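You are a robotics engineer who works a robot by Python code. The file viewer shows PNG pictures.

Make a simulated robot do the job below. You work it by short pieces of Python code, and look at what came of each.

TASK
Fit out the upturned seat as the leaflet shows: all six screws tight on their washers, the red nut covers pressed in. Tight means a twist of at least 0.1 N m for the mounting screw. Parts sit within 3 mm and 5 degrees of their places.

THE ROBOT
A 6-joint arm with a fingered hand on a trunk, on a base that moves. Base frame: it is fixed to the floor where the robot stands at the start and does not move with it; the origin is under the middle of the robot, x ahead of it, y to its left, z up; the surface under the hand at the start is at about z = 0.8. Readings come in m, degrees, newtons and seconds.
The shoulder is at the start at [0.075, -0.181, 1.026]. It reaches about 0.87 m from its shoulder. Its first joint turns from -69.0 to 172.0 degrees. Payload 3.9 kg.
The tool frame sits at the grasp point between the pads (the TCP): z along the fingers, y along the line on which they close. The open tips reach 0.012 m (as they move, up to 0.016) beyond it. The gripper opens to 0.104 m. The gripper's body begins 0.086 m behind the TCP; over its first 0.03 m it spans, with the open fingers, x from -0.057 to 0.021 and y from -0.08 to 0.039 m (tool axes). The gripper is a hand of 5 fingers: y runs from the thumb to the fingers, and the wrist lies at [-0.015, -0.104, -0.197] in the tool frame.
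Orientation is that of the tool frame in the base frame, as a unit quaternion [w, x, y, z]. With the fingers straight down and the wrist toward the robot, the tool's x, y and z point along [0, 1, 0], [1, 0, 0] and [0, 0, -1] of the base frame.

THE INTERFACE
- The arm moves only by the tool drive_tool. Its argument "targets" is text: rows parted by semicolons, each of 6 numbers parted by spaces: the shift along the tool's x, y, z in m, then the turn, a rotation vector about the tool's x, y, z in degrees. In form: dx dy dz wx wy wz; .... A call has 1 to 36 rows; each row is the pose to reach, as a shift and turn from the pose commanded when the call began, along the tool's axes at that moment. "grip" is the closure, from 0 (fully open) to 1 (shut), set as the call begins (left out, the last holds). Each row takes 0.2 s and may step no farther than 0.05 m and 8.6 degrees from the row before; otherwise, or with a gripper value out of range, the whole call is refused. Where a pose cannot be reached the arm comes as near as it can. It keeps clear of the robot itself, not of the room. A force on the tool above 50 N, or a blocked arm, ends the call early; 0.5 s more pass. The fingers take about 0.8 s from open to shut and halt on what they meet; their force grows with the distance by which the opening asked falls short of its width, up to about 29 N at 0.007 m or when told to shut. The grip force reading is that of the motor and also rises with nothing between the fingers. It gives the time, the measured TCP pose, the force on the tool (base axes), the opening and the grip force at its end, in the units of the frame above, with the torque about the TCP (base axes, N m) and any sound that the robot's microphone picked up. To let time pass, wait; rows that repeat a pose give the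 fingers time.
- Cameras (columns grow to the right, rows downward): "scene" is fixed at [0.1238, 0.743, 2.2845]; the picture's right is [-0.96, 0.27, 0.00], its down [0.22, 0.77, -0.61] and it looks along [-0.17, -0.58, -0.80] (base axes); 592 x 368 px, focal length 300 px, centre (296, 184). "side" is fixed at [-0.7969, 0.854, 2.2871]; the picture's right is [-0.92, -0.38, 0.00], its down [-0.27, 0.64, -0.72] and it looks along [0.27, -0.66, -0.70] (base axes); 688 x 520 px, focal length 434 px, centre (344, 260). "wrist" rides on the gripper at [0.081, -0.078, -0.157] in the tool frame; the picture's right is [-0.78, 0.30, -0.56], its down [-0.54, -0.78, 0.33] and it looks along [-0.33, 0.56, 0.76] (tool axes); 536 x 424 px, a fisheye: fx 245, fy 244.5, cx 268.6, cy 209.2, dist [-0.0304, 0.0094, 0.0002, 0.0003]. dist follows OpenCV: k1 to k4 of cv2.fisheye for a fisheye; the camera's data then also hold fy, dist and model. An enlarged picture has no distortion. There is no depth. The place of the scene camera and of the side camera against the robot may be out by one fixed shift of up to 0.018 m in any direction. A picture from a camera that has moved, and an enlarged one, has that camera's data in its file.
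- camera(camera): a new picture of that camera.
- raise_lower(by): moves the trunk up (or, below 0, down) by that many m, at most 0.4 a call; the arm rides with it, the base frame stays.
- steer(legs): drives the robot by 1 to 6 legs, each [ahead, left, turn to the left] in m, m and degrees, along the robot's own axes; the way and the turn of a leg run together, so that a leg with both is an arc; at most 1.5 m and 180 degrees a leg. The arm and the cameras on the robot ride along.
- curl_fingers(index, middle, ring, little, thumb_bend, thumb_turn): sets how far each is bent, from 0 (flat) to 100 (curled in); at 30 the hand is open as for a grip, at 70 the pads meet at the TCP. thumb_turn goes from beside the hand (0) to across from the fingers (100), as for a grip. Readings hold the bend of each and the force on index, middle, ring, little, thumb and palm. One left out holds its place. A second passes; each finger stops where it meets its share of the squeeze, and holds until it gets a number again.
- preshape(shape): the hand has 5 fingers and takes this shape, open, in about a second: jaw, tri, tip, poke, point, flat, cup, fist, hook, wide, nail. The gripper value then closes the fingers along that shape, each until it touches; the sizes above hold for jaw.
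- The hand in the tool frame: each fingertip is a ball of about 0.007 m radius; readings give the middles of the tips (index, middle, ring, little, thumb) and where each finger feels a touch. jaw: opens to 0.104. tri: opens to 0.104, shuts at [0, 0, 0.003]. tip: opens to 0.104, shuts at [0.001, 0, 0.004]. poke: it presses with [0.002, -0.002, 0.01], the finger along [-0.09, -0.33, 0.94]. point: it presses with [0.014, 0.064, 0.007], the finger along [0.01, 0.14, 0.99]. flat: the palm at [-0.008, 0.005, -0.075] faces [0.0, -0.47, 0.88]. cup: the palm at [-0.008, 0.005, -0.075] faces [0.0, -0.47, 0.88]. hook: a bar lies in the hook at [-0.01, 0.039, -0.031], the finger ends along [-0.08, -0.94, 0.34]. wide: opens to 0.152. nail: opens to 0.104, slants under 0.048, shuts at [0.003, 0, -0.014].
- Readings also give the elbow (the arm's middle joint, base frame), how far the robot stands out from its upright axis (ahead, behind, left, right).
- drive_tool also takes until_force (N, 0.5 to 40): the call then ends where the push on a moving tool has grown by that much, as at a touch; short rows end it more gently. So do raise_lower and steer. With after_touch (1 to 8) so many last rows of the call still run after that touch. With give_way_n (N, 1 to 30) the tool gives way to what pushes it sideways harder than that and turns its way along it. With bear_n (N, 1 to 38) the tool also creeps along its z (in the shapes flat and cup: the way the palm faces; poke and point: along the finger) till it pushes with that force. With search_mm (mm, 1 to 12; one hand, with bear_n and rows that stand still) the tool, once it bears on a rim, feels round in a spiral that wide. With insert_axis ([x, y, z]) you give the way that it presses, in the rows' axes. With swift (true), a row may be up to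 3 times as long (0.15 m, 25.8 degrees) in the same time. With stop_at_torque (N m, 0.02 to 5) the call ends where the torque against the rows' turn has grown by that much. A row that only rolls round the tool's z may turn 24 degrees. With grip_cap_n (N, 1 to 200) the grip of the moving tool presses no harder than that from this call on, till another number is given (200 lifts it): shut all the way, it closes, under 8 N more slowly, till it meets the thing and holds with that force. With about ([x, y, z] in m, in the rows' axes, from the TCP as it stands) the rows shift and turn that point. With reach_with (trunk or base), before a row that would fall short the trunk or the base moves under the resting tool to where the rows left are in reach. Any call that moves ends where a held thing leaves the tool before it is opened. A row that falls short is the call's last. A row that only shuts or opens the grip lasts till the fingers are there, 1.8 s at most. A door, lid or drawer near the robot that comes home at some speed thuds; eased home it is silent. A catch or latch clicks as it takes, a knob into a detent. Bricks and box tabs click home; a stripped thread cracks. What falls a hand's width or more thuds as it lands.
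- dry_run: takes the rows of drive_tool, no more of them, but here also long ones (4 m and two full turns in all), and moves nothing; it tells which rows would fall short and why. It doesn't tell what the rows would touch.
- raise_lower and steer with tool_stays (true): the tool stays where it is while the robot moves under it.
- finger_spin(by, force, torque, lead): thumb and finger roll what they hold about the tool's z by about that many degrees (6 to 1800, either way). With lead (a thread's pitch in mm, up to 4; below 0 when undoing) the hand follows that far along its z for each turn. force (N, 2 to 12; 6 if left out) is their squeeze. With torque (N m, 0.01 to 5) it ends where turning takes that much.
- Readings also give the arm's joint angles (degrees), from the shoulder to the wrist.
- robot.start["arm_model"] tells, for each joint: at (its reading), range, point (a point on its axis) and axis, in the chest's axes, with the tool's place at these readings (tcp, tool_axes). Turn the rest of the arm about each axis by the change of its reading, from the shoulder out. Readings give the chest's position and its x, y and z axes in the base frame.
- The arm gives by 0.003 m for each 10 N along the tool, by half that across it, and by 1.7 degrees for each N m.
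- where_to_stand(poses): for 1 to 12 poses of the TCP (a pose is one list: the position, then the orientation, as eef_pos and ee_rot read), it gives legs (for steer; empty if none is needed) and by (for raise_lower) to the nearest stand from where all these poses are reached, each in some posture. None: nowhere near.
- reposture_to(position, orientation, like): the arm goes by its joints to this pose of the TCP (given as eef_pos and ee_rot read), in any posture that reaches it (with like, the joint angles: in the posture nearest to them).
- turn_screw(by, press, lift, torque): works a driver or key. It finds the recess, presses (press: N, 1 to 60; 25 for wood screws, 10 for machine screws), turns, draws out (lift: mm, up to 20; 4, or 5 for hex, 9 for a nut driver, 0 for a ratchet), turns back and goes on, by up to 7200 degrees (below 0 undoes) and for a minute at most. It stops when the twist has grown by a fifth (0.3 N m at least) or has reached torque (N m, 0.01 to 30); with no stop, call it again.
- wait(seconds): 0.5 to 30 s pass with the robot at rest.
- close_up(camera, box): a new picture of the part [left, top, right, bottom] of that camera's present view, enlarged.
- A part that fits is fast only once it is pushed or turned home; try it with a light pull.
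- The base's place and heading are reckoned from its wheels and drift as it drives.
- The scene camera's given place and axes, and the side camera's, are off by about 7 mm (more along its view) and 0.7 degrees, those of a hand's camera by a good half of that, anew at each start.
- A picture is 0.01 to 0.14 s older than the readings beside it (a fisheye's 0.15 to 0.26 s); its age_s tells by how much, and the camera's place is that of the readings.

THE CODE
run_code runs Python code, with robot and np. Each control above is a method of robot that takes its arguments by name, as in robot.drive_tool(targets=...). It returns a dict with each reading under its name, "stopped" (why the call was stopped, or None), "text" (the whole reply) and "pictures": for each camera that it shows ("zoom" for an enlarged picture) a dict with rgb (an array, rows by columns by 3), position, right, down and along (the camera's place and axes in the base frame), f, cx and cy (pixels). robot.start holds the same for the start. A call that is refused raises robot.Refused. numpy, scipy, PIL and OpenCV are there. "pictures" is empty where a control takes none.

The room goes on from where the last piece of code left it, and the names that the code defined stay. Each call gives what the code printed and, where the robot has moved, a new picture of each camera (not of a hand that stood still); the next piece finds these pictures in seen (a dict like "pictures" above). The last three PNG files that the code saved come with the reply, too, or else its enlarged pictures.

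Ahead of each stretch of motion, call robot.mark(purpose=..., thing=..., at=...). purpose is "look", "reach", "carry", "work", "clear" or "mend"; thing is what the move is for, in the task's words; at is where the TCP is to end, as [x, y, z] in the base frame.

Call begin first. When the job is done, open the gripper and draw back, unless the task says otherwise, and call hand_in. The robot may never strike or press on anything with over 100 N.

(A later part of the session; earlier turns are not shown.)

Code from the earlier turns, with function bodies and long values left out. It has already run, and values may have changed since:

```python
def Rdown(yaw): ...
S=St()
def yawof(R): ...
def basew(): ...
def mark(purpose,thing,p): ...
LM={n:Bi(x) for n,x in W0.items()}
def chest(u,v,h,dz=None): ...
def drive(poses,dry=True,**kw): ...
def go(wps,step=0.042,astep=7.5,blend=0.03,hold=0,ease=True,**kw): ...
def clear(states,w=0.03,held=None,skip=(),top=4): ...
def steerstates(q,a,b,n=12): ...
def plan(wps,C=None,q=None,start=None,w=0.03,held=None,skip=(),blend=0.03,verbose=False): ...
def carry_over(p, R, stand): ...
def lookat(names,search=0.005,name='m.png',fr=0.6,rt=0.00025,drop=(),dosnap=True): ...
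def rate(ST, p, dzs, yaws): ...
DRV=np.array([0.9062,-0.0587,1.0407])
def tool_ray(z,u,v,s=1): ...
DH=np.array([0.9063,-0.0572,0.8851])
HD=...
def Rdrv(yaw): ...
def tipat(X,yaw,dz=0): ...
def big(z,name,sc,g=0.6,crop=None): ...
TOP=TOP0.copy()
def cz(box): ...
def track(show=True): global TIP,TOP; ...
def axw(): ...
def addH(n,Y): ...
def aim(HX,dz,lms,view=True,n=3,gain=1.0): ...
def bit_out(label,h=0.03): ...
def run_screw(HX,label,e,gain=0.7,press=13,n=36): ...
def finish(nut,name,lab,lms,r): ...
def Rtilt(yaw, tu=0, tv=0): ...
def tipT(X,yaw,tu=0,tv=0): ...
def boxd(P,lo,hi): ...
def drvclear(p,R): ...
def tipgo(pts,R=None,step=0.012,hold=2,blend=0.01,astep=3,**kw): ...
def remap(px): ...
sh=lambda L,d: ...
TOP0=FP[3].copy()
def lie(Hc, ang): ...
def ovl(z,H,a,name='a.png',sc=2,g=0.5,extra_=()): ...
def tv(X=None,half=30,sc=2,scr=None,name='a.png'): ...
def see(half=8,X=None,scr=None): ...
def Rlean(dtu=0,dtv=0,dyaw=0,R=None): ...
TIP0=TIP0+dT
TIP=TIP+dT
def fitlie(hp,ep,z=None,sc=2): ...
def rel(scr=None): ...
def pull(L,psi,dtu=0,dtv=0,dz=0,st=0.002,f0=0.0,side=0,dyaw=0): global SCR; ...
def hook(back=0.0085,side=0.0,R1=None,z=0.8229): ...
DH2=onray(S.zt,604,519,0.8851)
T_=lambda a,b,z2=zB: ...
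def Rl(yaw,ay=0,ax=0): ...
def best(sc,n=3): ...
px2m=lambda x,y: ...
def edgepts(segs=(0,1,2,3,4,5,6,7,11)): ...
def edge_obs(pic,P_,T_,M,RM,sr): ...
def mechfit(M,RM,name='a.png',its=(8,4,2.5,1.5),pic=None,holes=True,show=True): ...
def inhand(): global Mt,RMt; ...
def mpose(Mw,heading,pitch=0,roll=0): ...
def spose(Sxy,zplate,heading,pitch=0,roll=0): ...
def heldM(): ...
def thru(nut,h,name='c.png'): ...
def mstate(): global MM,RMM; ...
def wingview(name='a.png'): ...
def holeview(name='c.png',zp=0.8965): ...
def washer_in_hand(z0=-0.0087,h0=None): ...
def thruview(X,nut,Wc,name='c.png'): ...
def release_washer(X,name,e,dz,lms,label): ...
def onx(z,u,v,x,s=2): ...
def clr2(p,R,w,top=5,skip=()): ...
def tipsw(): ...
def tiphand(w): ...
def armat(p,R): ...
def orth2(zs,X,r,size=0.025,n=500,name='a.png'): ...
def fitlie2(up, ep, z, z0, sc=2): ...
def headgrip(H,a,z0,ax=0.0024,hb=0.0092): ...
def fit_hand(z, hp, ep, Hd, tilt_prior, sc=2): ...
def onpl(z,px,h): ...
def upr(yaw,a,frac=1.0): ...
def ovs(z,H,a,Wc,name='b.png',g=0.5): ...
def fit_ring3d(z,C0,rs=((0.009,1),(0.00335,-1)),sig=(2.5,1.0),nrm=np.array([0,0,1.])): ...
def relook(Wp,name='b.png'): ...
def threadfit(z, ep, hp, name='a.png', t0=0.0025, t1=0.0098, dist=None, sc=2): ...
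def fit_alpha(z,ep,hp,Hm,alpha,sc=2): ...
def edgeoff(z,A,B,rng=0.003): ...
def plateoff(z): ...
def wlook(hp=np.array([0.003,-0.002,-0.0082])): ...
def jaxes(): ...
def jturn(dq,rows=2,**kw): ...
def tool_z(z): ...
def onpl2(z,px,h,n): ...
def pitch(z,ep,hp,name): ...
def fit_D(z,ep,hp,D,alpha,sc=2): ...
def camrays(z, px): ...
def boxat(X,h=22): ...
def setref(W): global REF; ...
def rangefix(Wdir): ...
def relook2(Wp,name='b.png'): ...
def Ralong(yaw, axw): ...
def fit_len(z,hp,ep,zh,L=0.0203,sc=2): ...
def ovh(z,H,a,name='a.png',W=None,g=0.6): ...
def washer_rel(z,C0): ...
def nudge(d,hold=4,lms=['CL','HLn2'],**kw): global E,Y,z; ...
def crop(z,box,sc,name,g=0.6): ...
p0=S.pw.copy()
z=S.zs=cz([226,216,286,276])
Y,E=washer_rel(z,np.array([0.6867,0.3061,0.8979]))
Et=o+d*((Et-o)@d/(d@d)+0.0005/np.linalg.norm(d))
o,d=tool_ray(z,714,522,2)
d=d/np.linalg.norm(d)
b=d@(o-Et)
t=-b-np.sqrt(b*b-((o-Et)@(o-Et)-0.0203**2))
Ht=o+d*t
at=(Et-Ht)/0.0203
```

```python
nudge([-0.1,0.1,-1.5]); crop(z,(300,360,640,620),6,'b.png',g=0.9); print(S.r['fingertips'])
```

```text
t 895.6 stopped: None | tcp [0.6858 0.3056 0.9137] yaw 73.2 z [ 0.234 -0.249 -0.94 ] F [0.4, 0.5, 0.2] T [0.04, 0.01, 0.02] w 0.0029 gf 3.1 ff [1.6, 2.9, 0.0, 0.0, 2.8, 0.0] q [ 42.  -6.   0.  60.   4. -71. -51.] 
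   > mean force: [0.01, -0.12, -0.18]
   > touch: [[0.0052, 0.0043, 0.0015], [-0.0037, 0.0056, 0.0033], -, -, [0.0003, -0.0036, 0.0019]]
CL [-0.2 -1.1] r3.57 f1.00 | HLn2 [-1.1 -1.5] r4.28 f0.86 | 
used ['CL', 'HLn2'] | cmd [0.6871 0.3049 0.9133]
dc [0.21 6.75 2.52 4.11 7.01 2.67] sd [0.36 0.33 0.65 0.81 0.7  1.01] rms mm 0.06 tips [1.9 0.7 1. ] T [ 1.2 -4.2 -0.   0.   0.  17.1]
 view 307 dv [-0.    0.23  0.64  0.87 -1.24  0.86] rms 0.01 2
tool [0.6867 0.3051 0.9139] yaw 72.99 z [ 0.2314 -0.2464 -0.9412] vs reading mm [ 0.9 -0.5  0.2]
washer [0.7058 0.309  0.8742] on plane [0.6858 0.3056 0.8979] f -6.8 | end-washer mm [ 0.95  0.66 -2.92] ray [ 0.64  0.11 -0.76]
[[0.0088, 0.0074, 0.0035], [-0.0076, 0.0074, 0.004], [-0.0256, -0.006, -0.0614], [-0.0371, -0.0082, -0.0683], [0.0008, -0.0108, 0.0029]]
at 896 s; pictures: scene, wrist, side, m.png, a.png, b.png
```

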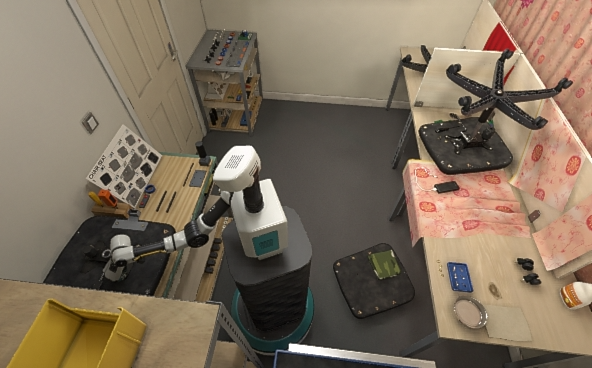

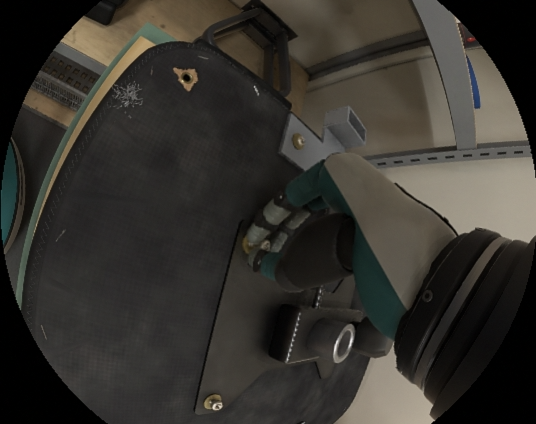

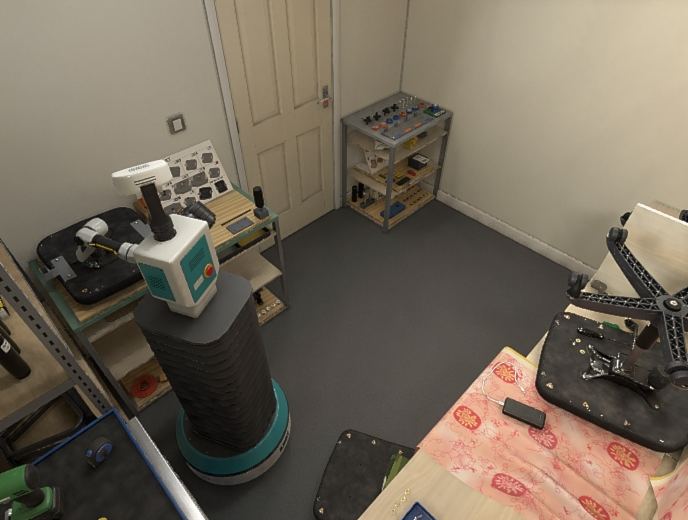

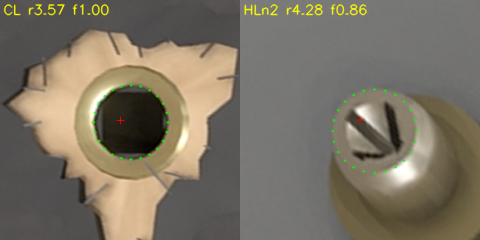

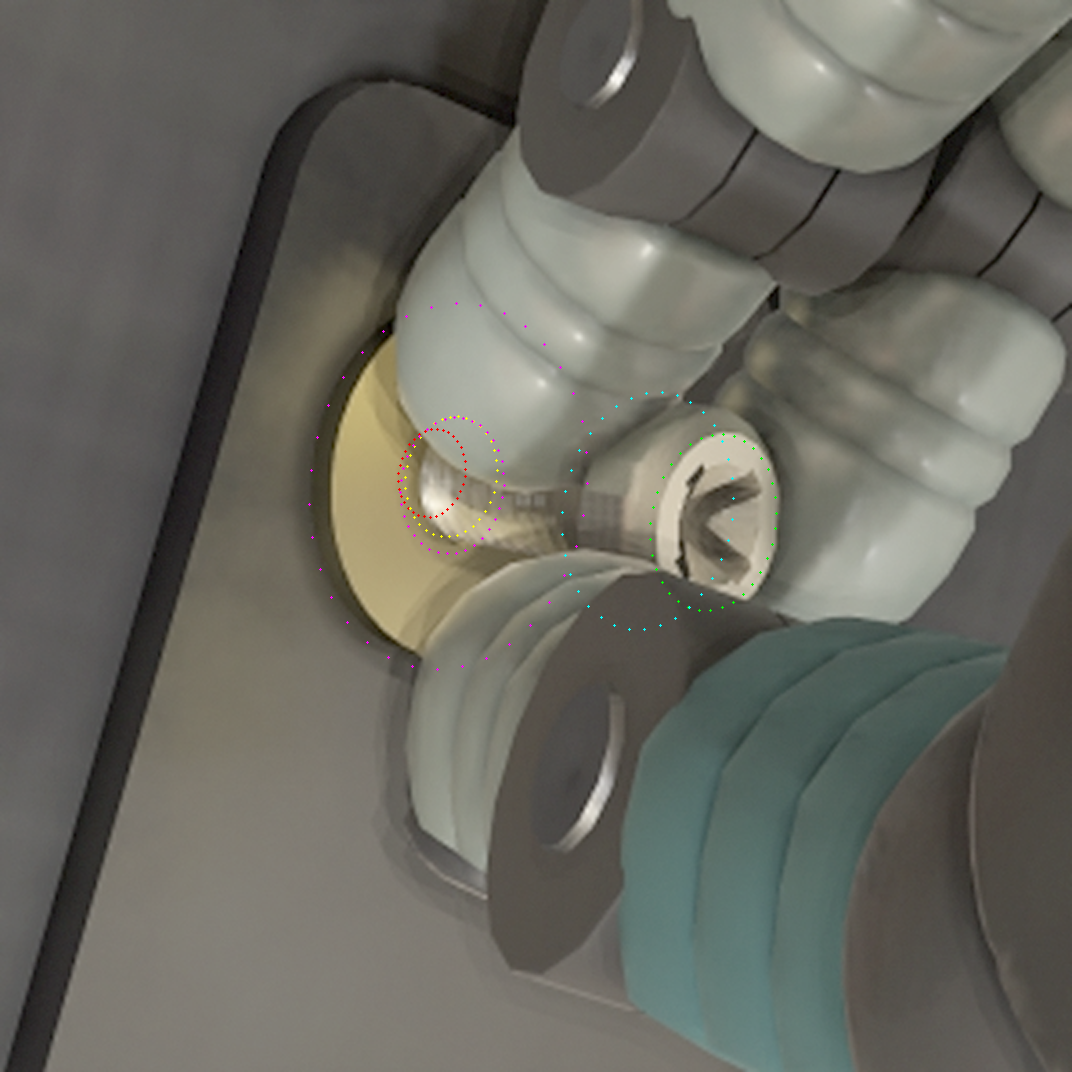

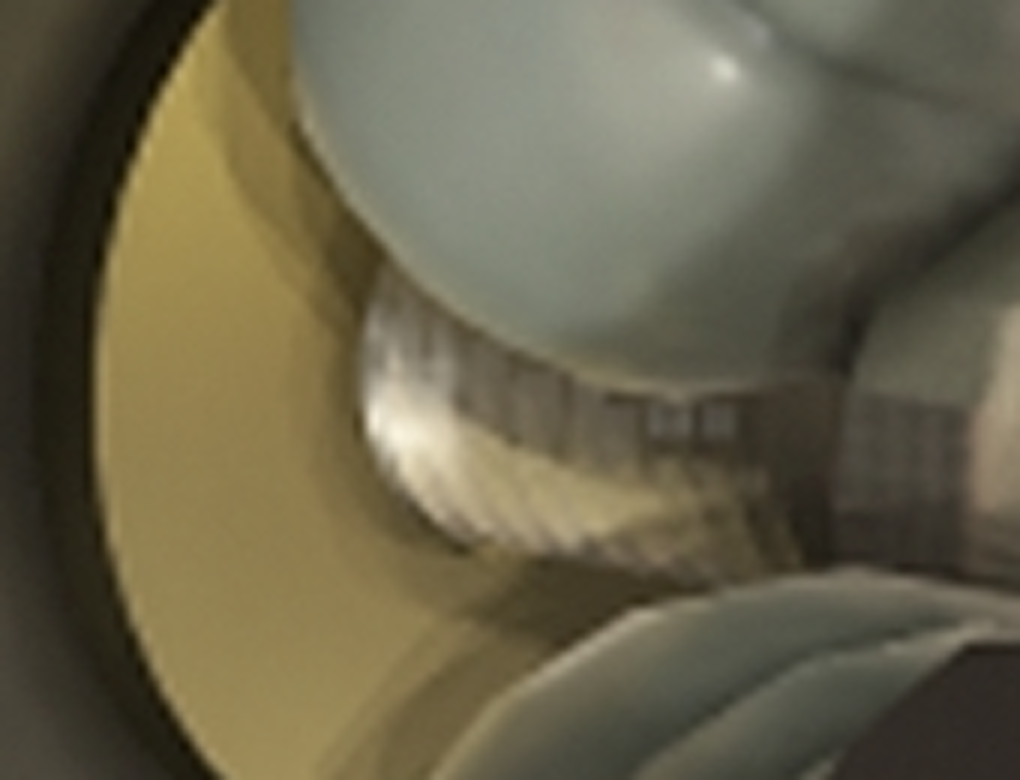

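```python
go([(S.pw+[0,0,-0.0016],S.Rw)],step=0.0015,hold=4)
lookat(['CL','HLn2'])
z=S.zs=cz([226,216,286,276]); ovh(z,Ht,at,W=np.array([0.6867,0.3061,0.8979])); print(S.r['fingertips'], (S.pw+S.Rw@Et-[0.6867,0.3061,0.8979])*1000)
```

```text
t 897.1 stopped: None | tcp [0.6857 0.3072 0.9131] yaw 73.2 z [ 0.234 -0.247 -0.94 ] F [-0.1, -0.2, 2.7] T [0.0, 0.05, -0.02] w 0.0028 gf 2.9 ff [4.9, 2.8, 0.1, 0.1, 3.3, 0.0] q [ 42.  -6.   0.  59.   4. -71. -51.] 
   > mean force: [-0.25, -0.01, 2.64]
   > touch: [[0.0089, 0.0048, 0.0068], [-0.0038, 0.0035, 0.0034], -, -, [0.0016, -0.0044, 0.002]]
CL [-0.4 -0.3] r3.56 f1.00 | HLn2 [-1.3 -0.1] r4.28 f0.90 | 
used ['CL', 'HLn2'] | cmd [0.6867 0.3051 0.9123]
dc [0.21 6.74 2.52 4.09 7.03 2.7 ] sd [0.36 0.33 0.65 0.81 0.7  1.01] rms mm 0.06 tips [1.9 0.7 1. ] T [ 1.3 -4.2 -0.   0.1  0.  17. ]
 view 308 dv [-0.03 -0.47  0.88  0.37 -0.01 -2.03] rms 0.01 2
tool [0.6872 0.3057 0.9129] yaw 72.96 z [ 0.2323 -0.246  -0.941 ] vs reading mm [ 1.5 -1.4 -0.2]
[[0.0093, 0.0062, 0.0045], [-0.0076, 0.0074, 0.004], [-0.0256, -0.006, -0.0614], [-0.0371, -0.0082, -0.0683], [0.0008, -0.0108, 0.0029]] [ 0.5329  0.7757 -3.9148]
at 897 s; pictures: scene, wrist, side, m.png, a.png
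```

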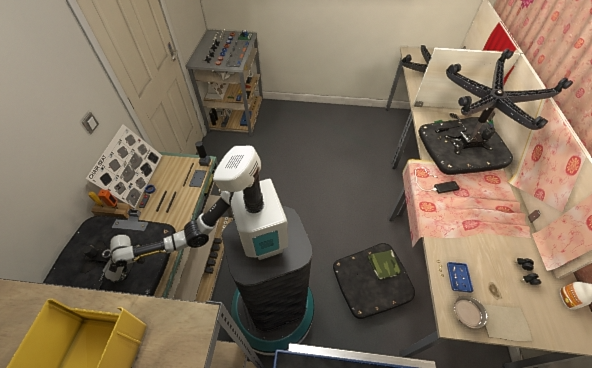

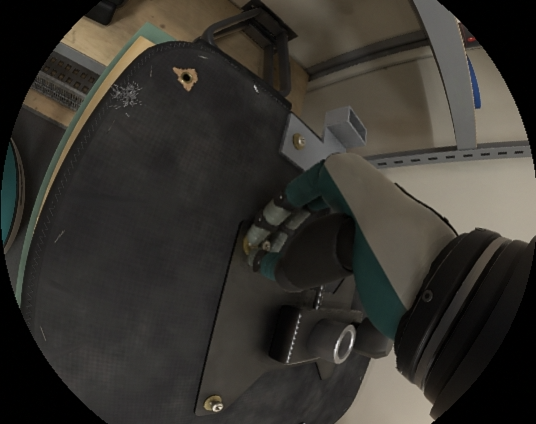

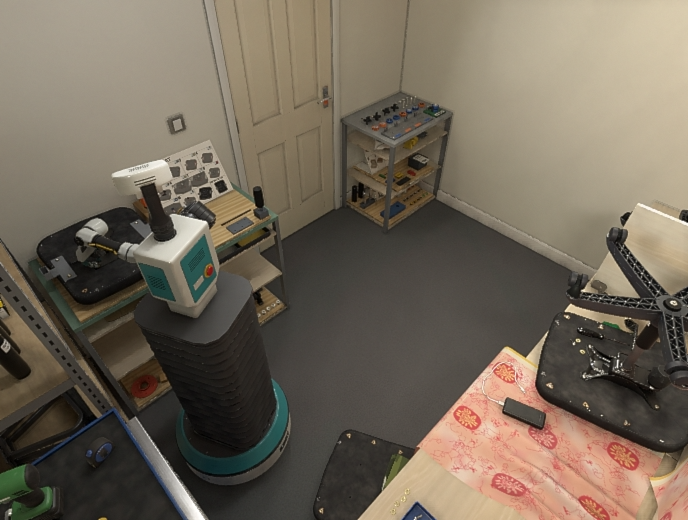

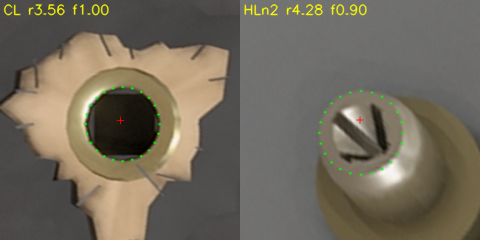

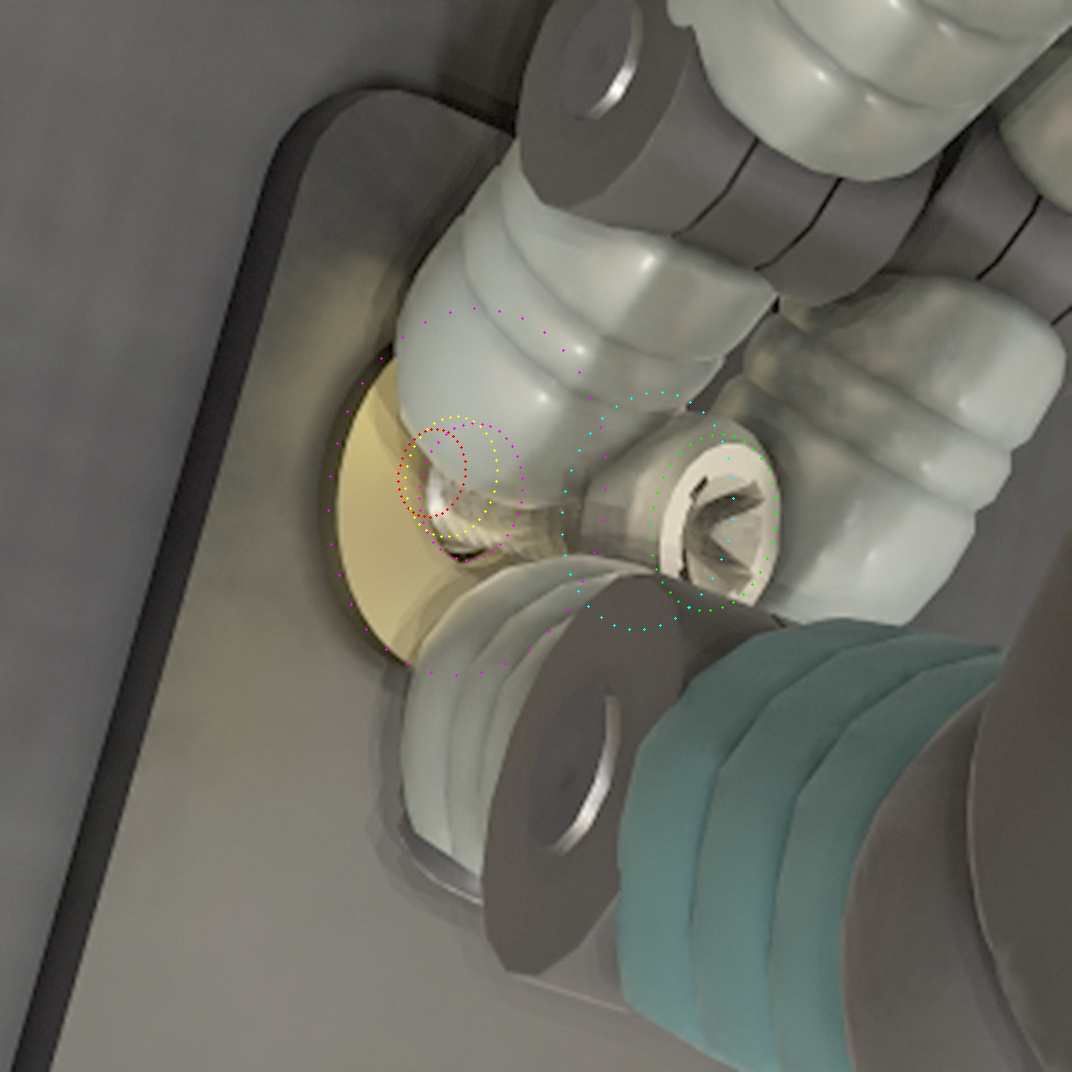

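```python
go([(S.pw+[0,-0.0002,0.0012],S.Rw)],step=0.0015,hold=4)
lookat(['CL','HLn2'])
z=S.zs=cz([226,216,286,276]); ovh(z,Ht,at,W=np.array([0.6867,0.3061,0.8979])); print(S.r['fingertips'], (S.pw+S.Rw@Et-[0.6867,0.3061,0.8979])*1000,(S.pw+S.Rw@Ht-[0.6867,0.3061,0.8979])*1000)
```

```text
t 898.6 stopped: None | tcp [0.6854 0.3071 0.9135] yaw 73.1 z [ 0.234 -0.249 -0.94 ] F [-0.1, -0.3, 0.1] T [-0.03, 0.0, -0.01] w 0.0013 gf 3.1 ff [1.7, 2.5, 0.0, 0.0, 2.9, 0.0] q [ 42.  -6.   0.  59.   4. -71. -51.] 
   > mean force: [-0.24, -0.09, 0.31]
   > touch: [[0.0055, 0.0053, 0.0028], [-0.0048, 0.0043, 0.003], -, -, [0.0004, -0.0041, 0.002]]
CL [-0.3 -0.3] r3.57 f1.00 | HLn2 [-1.2 -0.1] r4.28 f0.88 | 
used ['CL', 'HLn2'] | cmd [0.6872 0.3055 0.9141]
dc [0.21 6.74 2.52 4.07 7.05 2.73] sd [0.36 0.33 0.65 0.81 0.7  1.01] rms mm 0.06 tips [1.9 0.7 1. ] T [ 1.3 -4.2 -0.   0.1  0.  16.9]
 view 309 dv [-0.05 -0.4   0.8   0.36  0.06 -1.89] rms 0.01 2
tool [0.6869 0.3057 0.9132] yaw 72.97 z [ 0.232  -0.2468 -0.9409] vs reading mm [ 1.5 -1.3 -0.3]
[[0.0093, 0.0062, 0.0045], [-0.0089, 0.0068, 0.0046], [-0.0256, -0.006, -0.0614], [-0.0371, -0.0082, -0.0683], [0.0015, -0.0088, 0.0031]] [ 0.2303  0.7913 -3.5389] [ 0.579   0.0971 16.7462]
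at 899 s; pictures: scene, wrist, side, m.png, a.png
```

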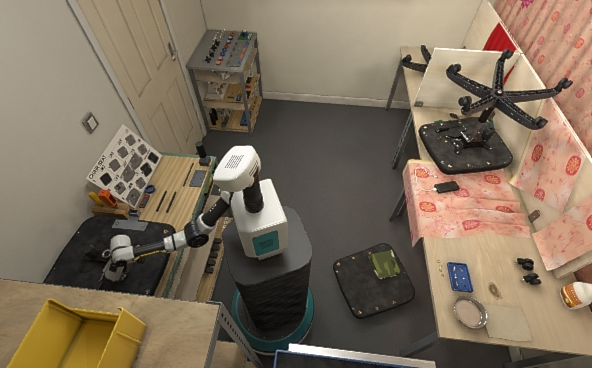

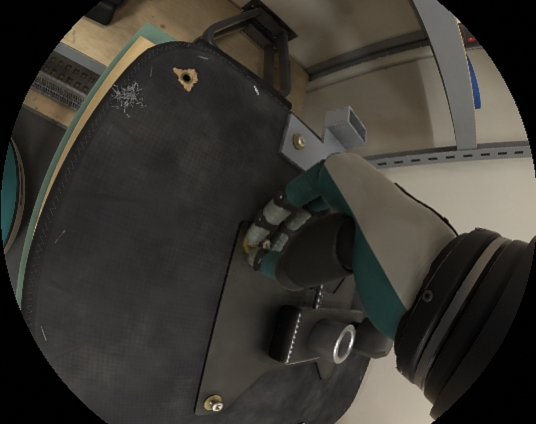

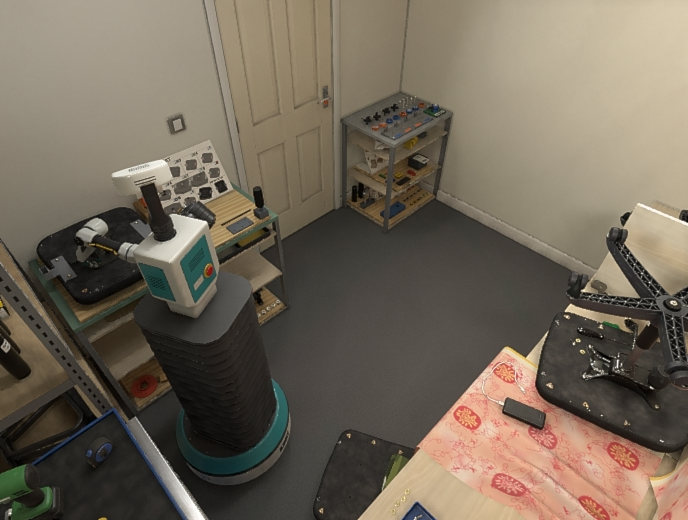

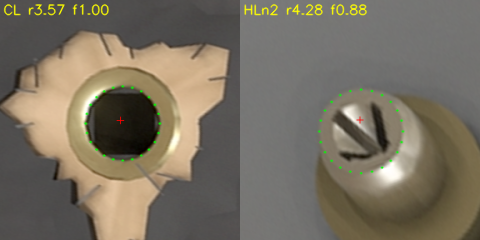

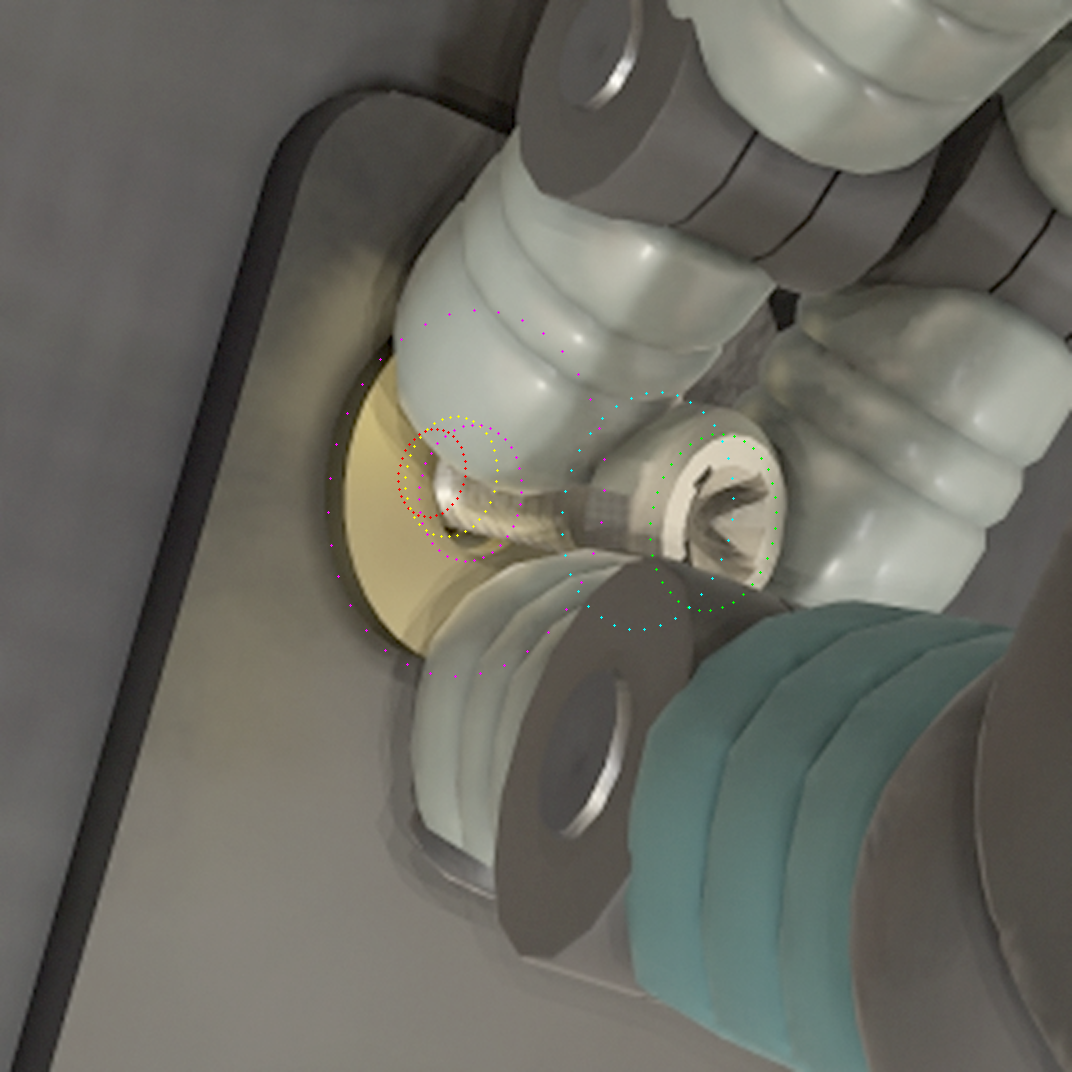

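```python
go([(S.pw+[-0.0006,-0.0003,0.0],S.Rw)],step=0.0015,hold=4)
lookat(['CL','HLn2'])
z=S.zs=cz([226,216,286,276]); ovh(z,Ht,at,W=np.array([0.6867,0.3061,0.8979])); print(S.r['fingertips'], (S.pw+S.Rw@Et-[0.6867,0.3061,0.8979])*1000,(S.pw+S.Rw@Ht-[0.6867,0.3061,0.8979])*1000)
```

```text
t 900.0 stopped: None | tcp [0.6861 0.3062 0.9135] yaw 73.1 z [ 0.234 -0.249 -0.94 ] F [0.2, -0.7, -0.5] T [0.02, -0.03, -0.02] w 0.0013 gf 2.9 ff [1.4, 2.4, 0.0, 0.0, 2.9, 0.0] q [ 42.  -6.   0.  60.   4. -71. -51.] 
   > mean force: [-0.17, 0.16, 0.05]
   > touch: [[0.0056, 0.0048, 0.0025], [-0.0053, 0.0049, 0.0034], -, -, [0.0, -0.0036, 0.0013]]
CL [ 0.3 -0.1] r3.58 f1.00 | HLn2 [ 0.2 -0. ] r4.30 f0.89 | 
used ['CL', 'HLn2'] | cmd [0.6863 0.3054 0.9132]
dc [0.21 6.74 2.52 4.07 7.05 2.73] sd [0.36 0.33 0.65 0.81 0.7  1.01] rms mm 0.06 tips [1.9 0.7 1. ] T [ 1.3 -4.2 -0.   0.1  0.  16.9]
 view 310 dv [-0.22  0.01  0.11  0.12  0.46 -0.32] rms 0.00 2
tool [0.6863 0.3051 0.9134] yaw 73.00 z [ 0.2315 -0.2459 -0.9412] vs reading mm [ 0.2 -1.1 -0.1]
[[0.0091, 0.0074, 0.0039], [-0.0089, 0.0068, 0.0046], [-0.0256, -0.006, -0.0614], [-0.0371, -0.0082, -0.0683], [0.0015, -0.0088, 0.0031]] [-0.4083  0.157  -3.4013] [-0.0469 -0.5541 16.883 ]
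at 900 s; pictures: scene, wrist, side, m.png, a.png
```

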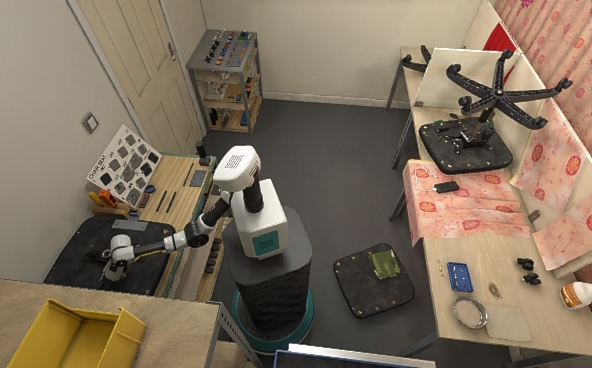

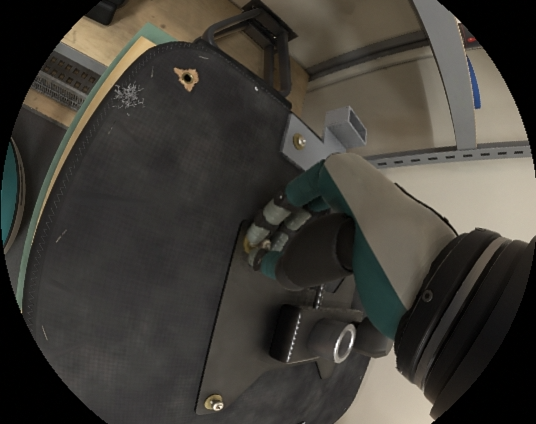

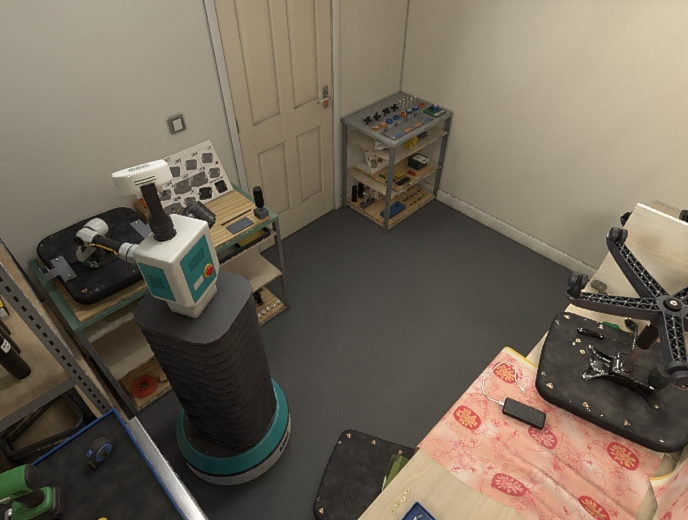

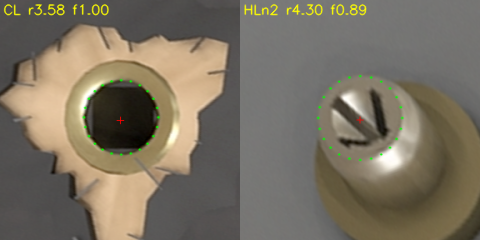

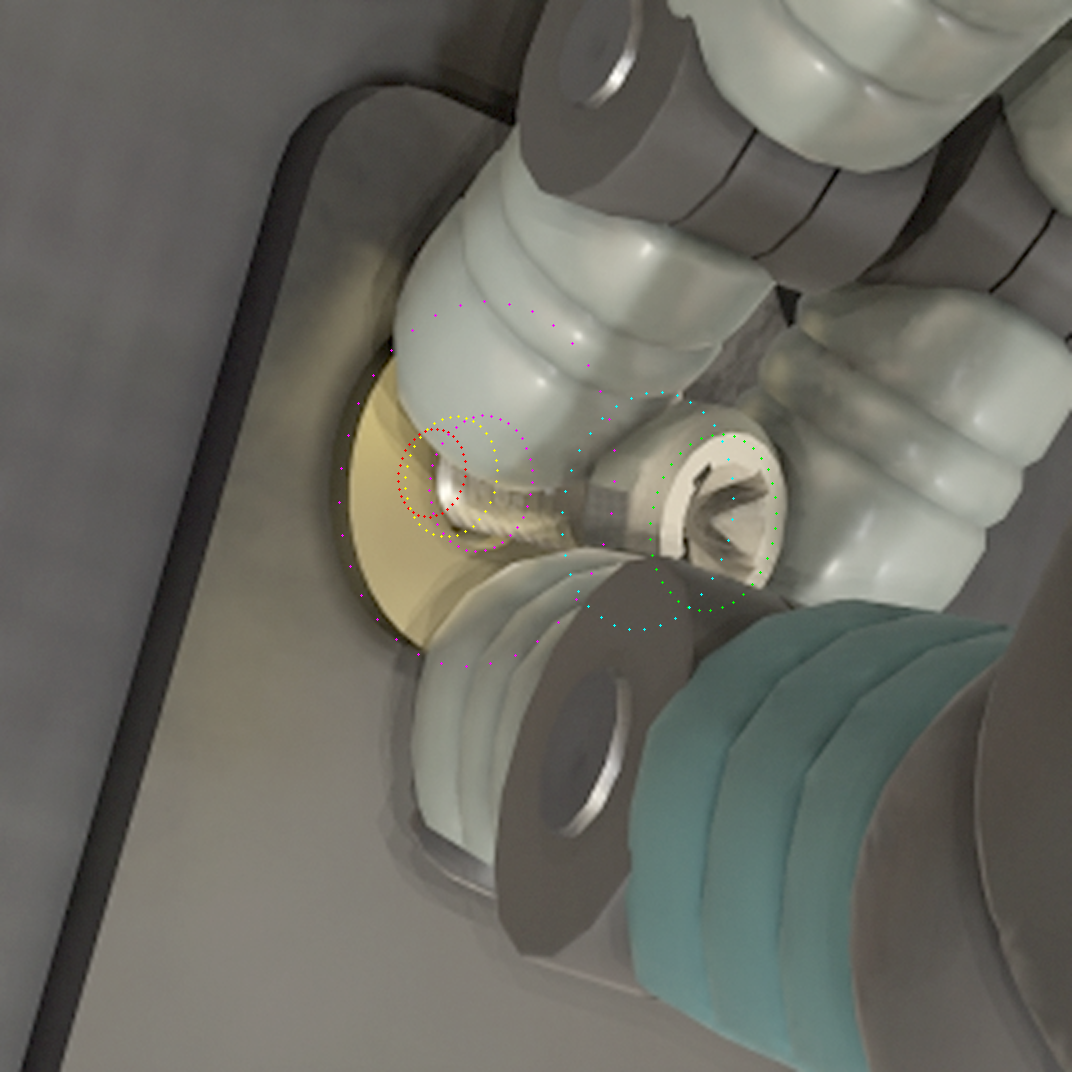

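```python
mark('clear','mechanism screw (left)',S.pw+[0,0,0.035])
drive([(S.pw,S.Rw)]*2,dry=False,grip=0.80)
lookat(['CL','HLn2'])
z=S.zs=cz([226,216,286,276]); big(z,'a.png',2)
```

```text
t 901.6 stopped: None | tcp [0.6861 0.3063 0.9138] yaw 73.2 z [ 0.232 -0.247 -0.941] F [-0.9, -0.4, 1.3] T [0.02, -0.02, 0.02] w 0.0228 gf 0.0 ff [1.5, 0.0, 0.0, 0.0, 0.1, 0.0] q [ 42.  -6.   0.  60.   4. -71. -51.] 
   > mean force: [-0.23, 0.19, 0.48]
   > touch: [[0.0132, 0.0198, 0.0103], -, -, -, -]
CL [ 0.3 -0.3] r3.58 f1.00 | HLn2 [ 0.1 -0.2] r4.31 f0.90 | 
used ['CL', 'HLn2'] | cmd [0.6863 0.3051 0.9134]
dc [0.21 6.74 2.52 4.06 7.06 2.74] sd [0.36 0.33 0.65 0.81 0.7  1.01] rms mm 0.06 tips [1.9 0.7 1. ] T [ 1.2 -4.1  0.   0.1  0.  16.9]
 view 311 dv [-0.26  0.05  0.19  0.24  0.4  -0.24] rms 0.00 2
tool [0.6863 0.3052 0.9138] yaw 73.02 z [ 0.2315 -0.2452 -0.9414] vs reading mm [ 0.2 -1.2 -0.1]
at 902 s; pictures: scene, wrist, side, m.png, a.png
```

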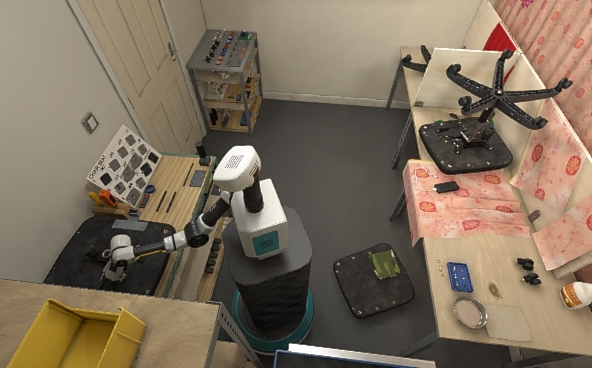

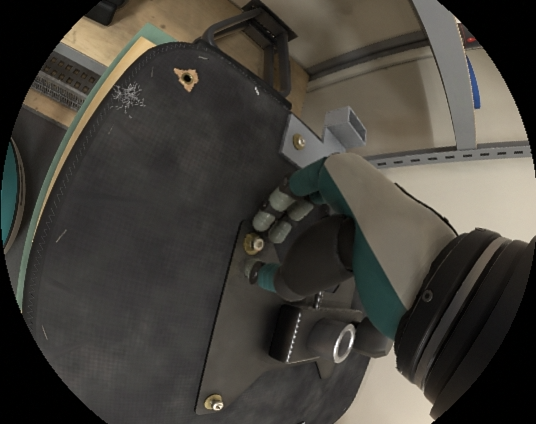

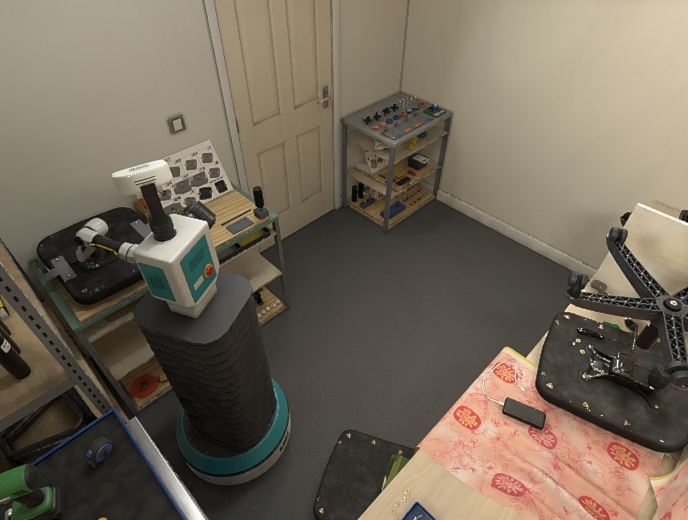

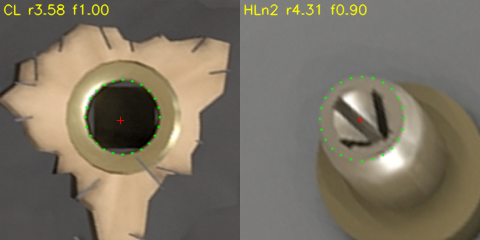

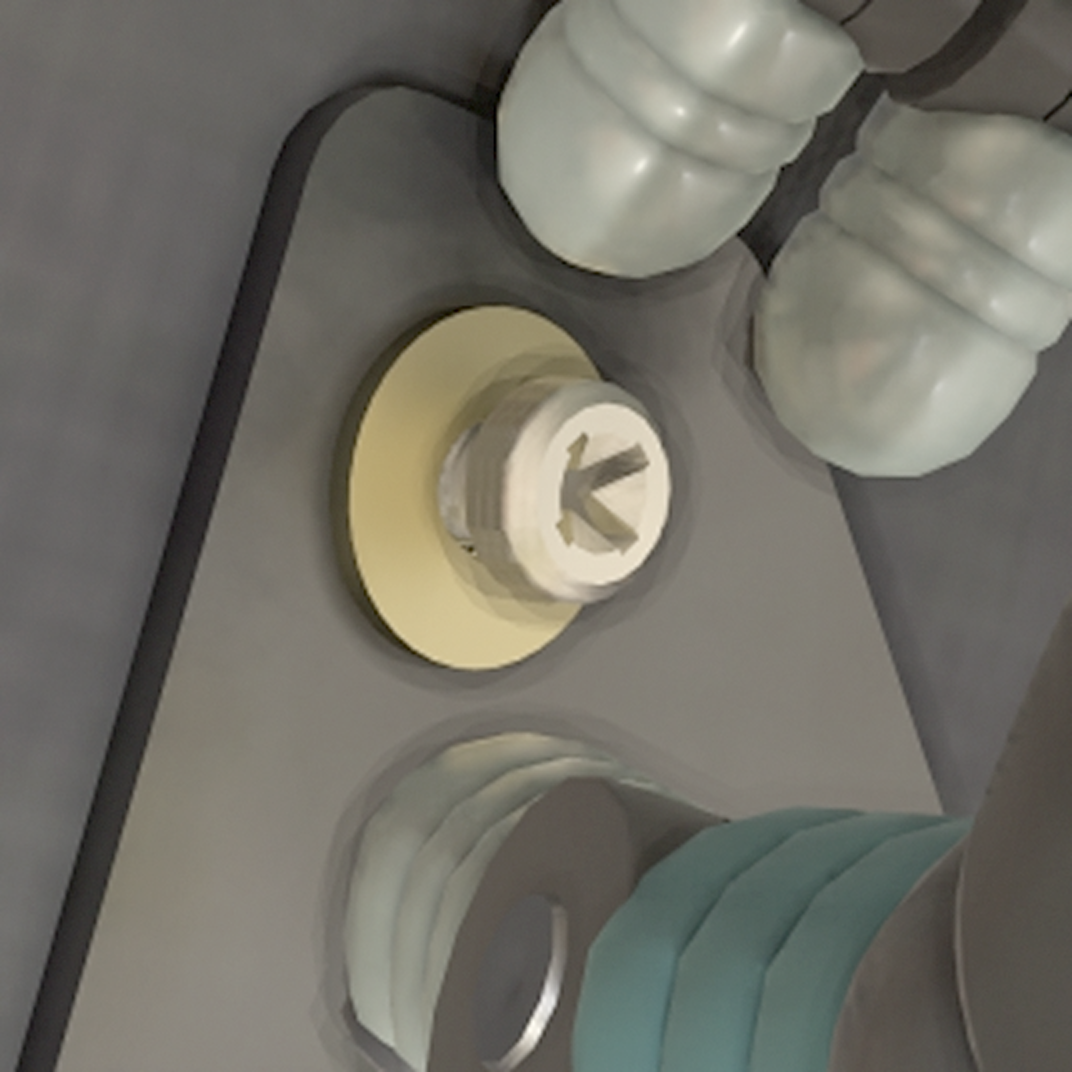

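```python
import linecache
fn=track.__code__.co_filename; print(fn, run_screw.__code__.co_filename, nudge.__code__.co_filename)
keys=[k for k in linecache.cache if k.startswith(fn[:4])]; print(len(keys),keys[:3],keys[-3:])
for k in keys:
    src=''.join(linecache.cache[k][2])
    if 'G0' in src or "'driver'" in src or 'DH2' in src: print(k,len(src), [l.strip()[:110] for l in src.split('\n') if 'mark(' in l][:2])
```

```text
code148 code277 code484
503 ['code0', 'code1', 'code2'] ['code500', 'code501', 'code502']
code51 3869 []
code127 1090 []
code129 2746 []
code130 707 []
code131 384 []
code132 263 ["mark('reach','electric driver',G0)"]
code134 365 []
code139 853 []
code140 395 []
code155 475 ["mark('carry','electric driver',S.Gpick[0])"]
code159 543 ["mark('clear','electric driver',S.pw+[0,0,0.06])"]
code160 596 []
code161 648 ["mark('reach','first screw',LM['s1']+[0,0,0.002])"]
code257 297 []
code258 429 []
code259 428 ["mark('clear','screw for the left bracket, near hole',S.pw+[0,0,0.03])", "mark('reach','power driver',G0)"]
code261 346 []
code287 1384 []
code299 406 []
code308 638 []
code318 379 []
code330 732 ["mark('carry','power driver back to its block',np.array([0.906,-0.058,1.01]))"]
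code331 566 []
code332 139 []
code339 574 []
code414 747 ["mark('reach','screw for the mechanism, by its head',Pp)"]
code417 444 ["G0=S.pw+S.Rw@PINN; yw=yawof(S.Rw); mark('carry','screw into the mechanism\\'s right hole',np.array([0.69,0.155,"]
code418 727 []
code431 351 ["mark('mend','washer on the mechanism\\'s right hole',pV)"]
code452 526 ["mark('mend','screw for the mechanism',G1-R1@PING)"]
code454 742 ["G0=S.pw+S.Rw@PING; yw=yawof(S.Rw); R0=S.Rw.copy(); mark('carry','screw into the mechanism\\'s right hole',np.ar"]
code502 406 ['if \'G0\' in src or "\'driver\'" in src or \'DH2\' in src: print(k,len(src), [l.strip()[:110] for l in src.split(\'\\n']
at 902 s; pictures: none, as the robot has not moved
```

```python
G0=np.array([0.9062,-0.0585,1.0097]); print(DRV,DH,DH2,TIP,TOP,TIP0,TOP0)
ST=np.array([(u,v,h) for u in (-0.04,0.0,0.04,0.08,0.12) for v in (0.06,0.12,0.175) for h in range(10,71,5)]+[tuple(basew())],float)
YW=[0,15,30,45,60,75,90,105]
scP=rate(ST,G0,(0.1,0.05,0),[-5])[:,0]
scR=rate(ST,np.r_[LM['MR_near'][:2],1.087],(0.025,0),YW); scL=rate(ST,np.r_[LM['ML_near'][:2],1.087],(0.025,0),YW)
print('pick',best(scP,5)); print('R',best(scR.max(1),5)); print('L',best(scL.max(1),5))
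both=np.minimum(scR.max(1),scL.max(1)); k=np.argsort(-both)[:10]
for i in list(k)+[-1]: print(ST[i].round(2),'pick',round(scP[i]),'R',scR[i].round(),'L',scL[i].round())
al=np.minimum(both,scP); k=np.argsort(-al)[:6]; print('all three')
for i in k: print(ST[i].round(2),'pick',round(scP[i]),'R',scR[i].round(),'L',scL[i].round())
```

```text
[ 0.9062 -0.0587  1.0407] [ 0.9063 -0.0572  0.8851] [ 0.907  -0.0582  0.8851] [-0.0022 -0.0032  0.1872] [-0.0017 -0.0009 -0.0308] [-0.0038 -0.0009  0.187 ] [-0.0023 -0.0015 -0.031 ]
pick ([([0.12, 0.06, 25.0], 37), ([0.12, 0.12, 25.0], 37), ([0.12, 0.18, 30.0], 35), ([0.12, 0.18, 25.0], 35), ([0.12, 0.12, 30.0], 34)], 'here', -9)
R ([([-0.04, 0.06, 30.0], 30), ([-0.04, 0.18, 20.0], 29), ([-0.04, 0.12, 25.0], 29), ([-0.04, 0.06, 55.0], 29), ([-0.04, 0.18, 45.0], 28)], 'here', 15)
L ([([-0.04, 0.06, 45.0], 35), ([-0.04, 0.06, 50.0], 33), ([-0.04, 0.12, 40.0], 32), ([-0.04, 0.06, 65.0], 31), ([-0.04, 0.18, 35.0], 31)], 'here', 20)
[-0.04  0.06 55.  ] pick -9 R [16. 22. 26. 24. 25. 29. 20. 10.] L [26. 28. 29. 30. 30. 28. 21. -9.]
[-0.04  0.06 50.  ] pick -9 R [18. 21. 25. 27. 27. 23. 16. 10.] L [31. 32. 33. 32. 32. 30. -9. -9.]
[-0.04  0.12 45.  ] pick -9 R [18. 22. 25. 27. 26. 21. 14.  8.] L [28. 29. 30. 29. 28. 26.  4. -9.]
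[-0.04  0.12 50.  ] pick -9 R [17. 24. 25. 24. 26. 27. 17.  7.] L [24. 26. 27. 28. 27. 24. 21. -9.]
[-0.04  0.18 40.  ] pick -9 R [19. 23. 26. 27. 24. 19. 12. -9.] L [27. 28. 28. 27. 26. 24. 13. -9.]
[ 0.    0.06 50.  ] pick -9 R [12. 16. 21. 26. 28. 25. 18.  9.] L [23. 25. 26. 26. 25. 24. 21. 14.]
[-0.04  0.18 45.  ] pick -9 R [19. 25. 26. 26. 28. 23. 14.  5.] L [23. 25. 26. 26. 25. 22. 19. -9.]
[-0.04  0.06 40.  ] pick -9 R [24. 25. 26. 25. 24. 21. 18. -9.] L [21. 23. 26. 29. 25. -9. -9. -9.]
[-0.04  0.06 45.  ] pick -9 R [21. 23. 24. 25. 24. 21. 16. -9.] L [27. 29. 32. 35. 35. 15. -9. -9.]
[-0.04  0.18 30.  ] pick -9 R [24. 25. 25. 24. 22. 18. -9. -9.] L [20. 22. 25. 28. 30. -9. -9. -9.]
[ 0.04  0.17 26.01] pick -9 R [15. 15. 15. 15. 14. 10.  5. -9.] L [ 9. 12. 15. 19. 20. 17. 15. 14.]
all three
[ 0.08  0.06 45.  ] pick 32 R [ 5.  7. 10. 15. 19. 20. 16.  8.] L [16. 19. 19. 18. 17. 15. 12.  9.]
[ 0.04  0.06 55.  ] pick 18 R [ 5. 15. 10.  0. -9.  8. 17. 22.] L [14. 16. 18. 20. 21. 20. 17. 12.]
[ 0.04  0.06 50.  ] pick 18 R [ 6. 11. 18. 22. 22. 25. 22. 12.] L [18. 20. 20. 21. 20. 19. 16. 12.]
[ 0.08  0.12 40.  ] pick 29 R [ 4.  7. 12. 18. 22. 21. 15.  6.] L [16. 16. 16. 15. 14. 12.  9.  5.]
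[ 0.08  0.06 50.  ] pick 24 R [ 1.  6. 14. 15. 15. 17. 23. 18.] L [14. 15. 16. 16. 16. 15. 13.  9.]
[ 0.08  0.18 45.  ] pick 19 R [ 8. -9. -9. -9. -9. -9.  6. 19.] L [ 7.  9. 10. 13. 15. 15. 12.  6.]
at 902 s; pictures: none, as the robot has not moved
```

```python
stD=(0.08,0.12,40); pT=G0+[-0.03,0,0.085]
p,R=carry_over(pT,-5,stD); print(p,yawof(R))
wps=[(S.pw+[0,0,0.035],S.Rw),(np.array([0.70,0.20,1.04]),Rdown(40)),(p,R)]
print(plan(wps,w=0.035)); q1=S.planq.copy(); print('steer',clear(steerstates(S.planq,basew(),stD),0.035))
print(plan([(G0+[0,0,0.06],Rdown(-5)),(G0,Rdown(-5))],C=chest(*stD),q=q1,start=(pT,Rdown(-5)),w=0.035,skip=('driver',))); q2=S.planq.copy()
HR=np.r_[LM['MR_near'][:2],0.9068]; HL=np.r_[LM['ML_near'][:2],0.9068]
for yR,yL in((50,45),(60,45),(45,30)):
    wp=[(G0+[0,0,0.096],Rdown(-5)),(np.array([0.80,0.06,1.135]),Rdrv(yR*0.6)),tipat(HR,yR,0.02),tipat(HR,yR,-0.008)]
    print(yR,plan(wp,C=chest(*stD),q=q2,start=(G0,Rdown(-5)),w=0.015,held=HD,skip=('driver','block'),blend=0.01)); q3=S.planq.copy()
    wp=[tipat(HR,yR,0.02),tipat(HL,yL,0.02),tipat(HL,yL,-0.008)]
    print(yL,plan(wp,C=chest(*stD),q=q3,start=tipat(HR,yR,-0.008),w=0.015,held=HD,skip=('driver','block'),blend=0.01))
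```

```text
[ 0.7664 -0.1913  1.0947] -18.993506820269197
n 17 margin 17 err 0.0001 elbow_z 1.09 maxdq 8 det -39..-20 q [ 36.  50.   0.  71.  25. -80.  27.]
    seat 0.018(tip@0), lever 0.047(tip@0), sock 0.060(tip@3), mbox 0.060(tip@0)
steer driver 0.043(tip@11), leaf 0.058(tip@11), wall 0.090(hand3@11), ydrv 0.093(tip@11)
n 4 margin 38 err 0.0002 elbow_z 1.17 maxdq 10 det -22..-19 q [ 43.  42.   0.  49.  17. -64.  21.]
    leaf 0.021(tip@2), ydrv 0.022(tip@3), wall 0.058(hand3@2), tubeR 0.082(tip@3)
50 n 13 margin 21 err 0.0001 elbow_z 1.10 maxdq 11 det -23..-15 q [ 22.  39.   0. 113.  44. -91.   7.]
    seat 0.000(held@12), leaf 0.010(held@0), table 0.021(held@0), tubeR 0.027(held@5)
45 n 7 margin 12 err 0.0001 elbow_z 1.09 maxdq 10 det -33..-15 q [ 40.   4.   0.  94.   7. -96.  -3.]
    seat 0.000(held@6), mbox 0.051(held@3), lever 0.072(held@5), sock 0.073(held@2)
60 n 14 margin 24 err 0.0001 elbow_z 1.12 maxdq 10 det -22..-16 q [ 22.  42.   0. 111.  53. -89.  -2.]
    seat 0.000(held@13), leaf 0.010(held@0), table 0.021(held@0), tubeR 0.030(held@6)
45 n 7 margin 12 err 0.0001 elbow_z 1.10 maxdq 13 det -33..-16 q [ 40.   4.   0.  94.   7. -96.  -3.]
    seat 0.000(held@6), mbox 0.051(held@3), lever 0.072(held@5), sock 0.073(held@2)
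45 n 13 margin 19 err 0.0002 elbow_z 1.10 maxdq 12 det -23..-15 q [ 22.  37.   0. 114.  39. -93.  11.]
    seat 0.000(held@12), leaf 0.010(held@0), table 0.021(held@0), tubeR 0.028(held@5)
30 n 7 margin 11 err 0.0001 elbow_z 1.09 maxdq 13 det -35..-15 q [ 40.  -1.   0.  93.  -6. -95.   7.]
    seat 0.000(held@6), mbox 0.050(held@3), lever 0.070(held@5), sock 0.073(held@2)
at 902 s; pictures: none, as the robot has not moved
```

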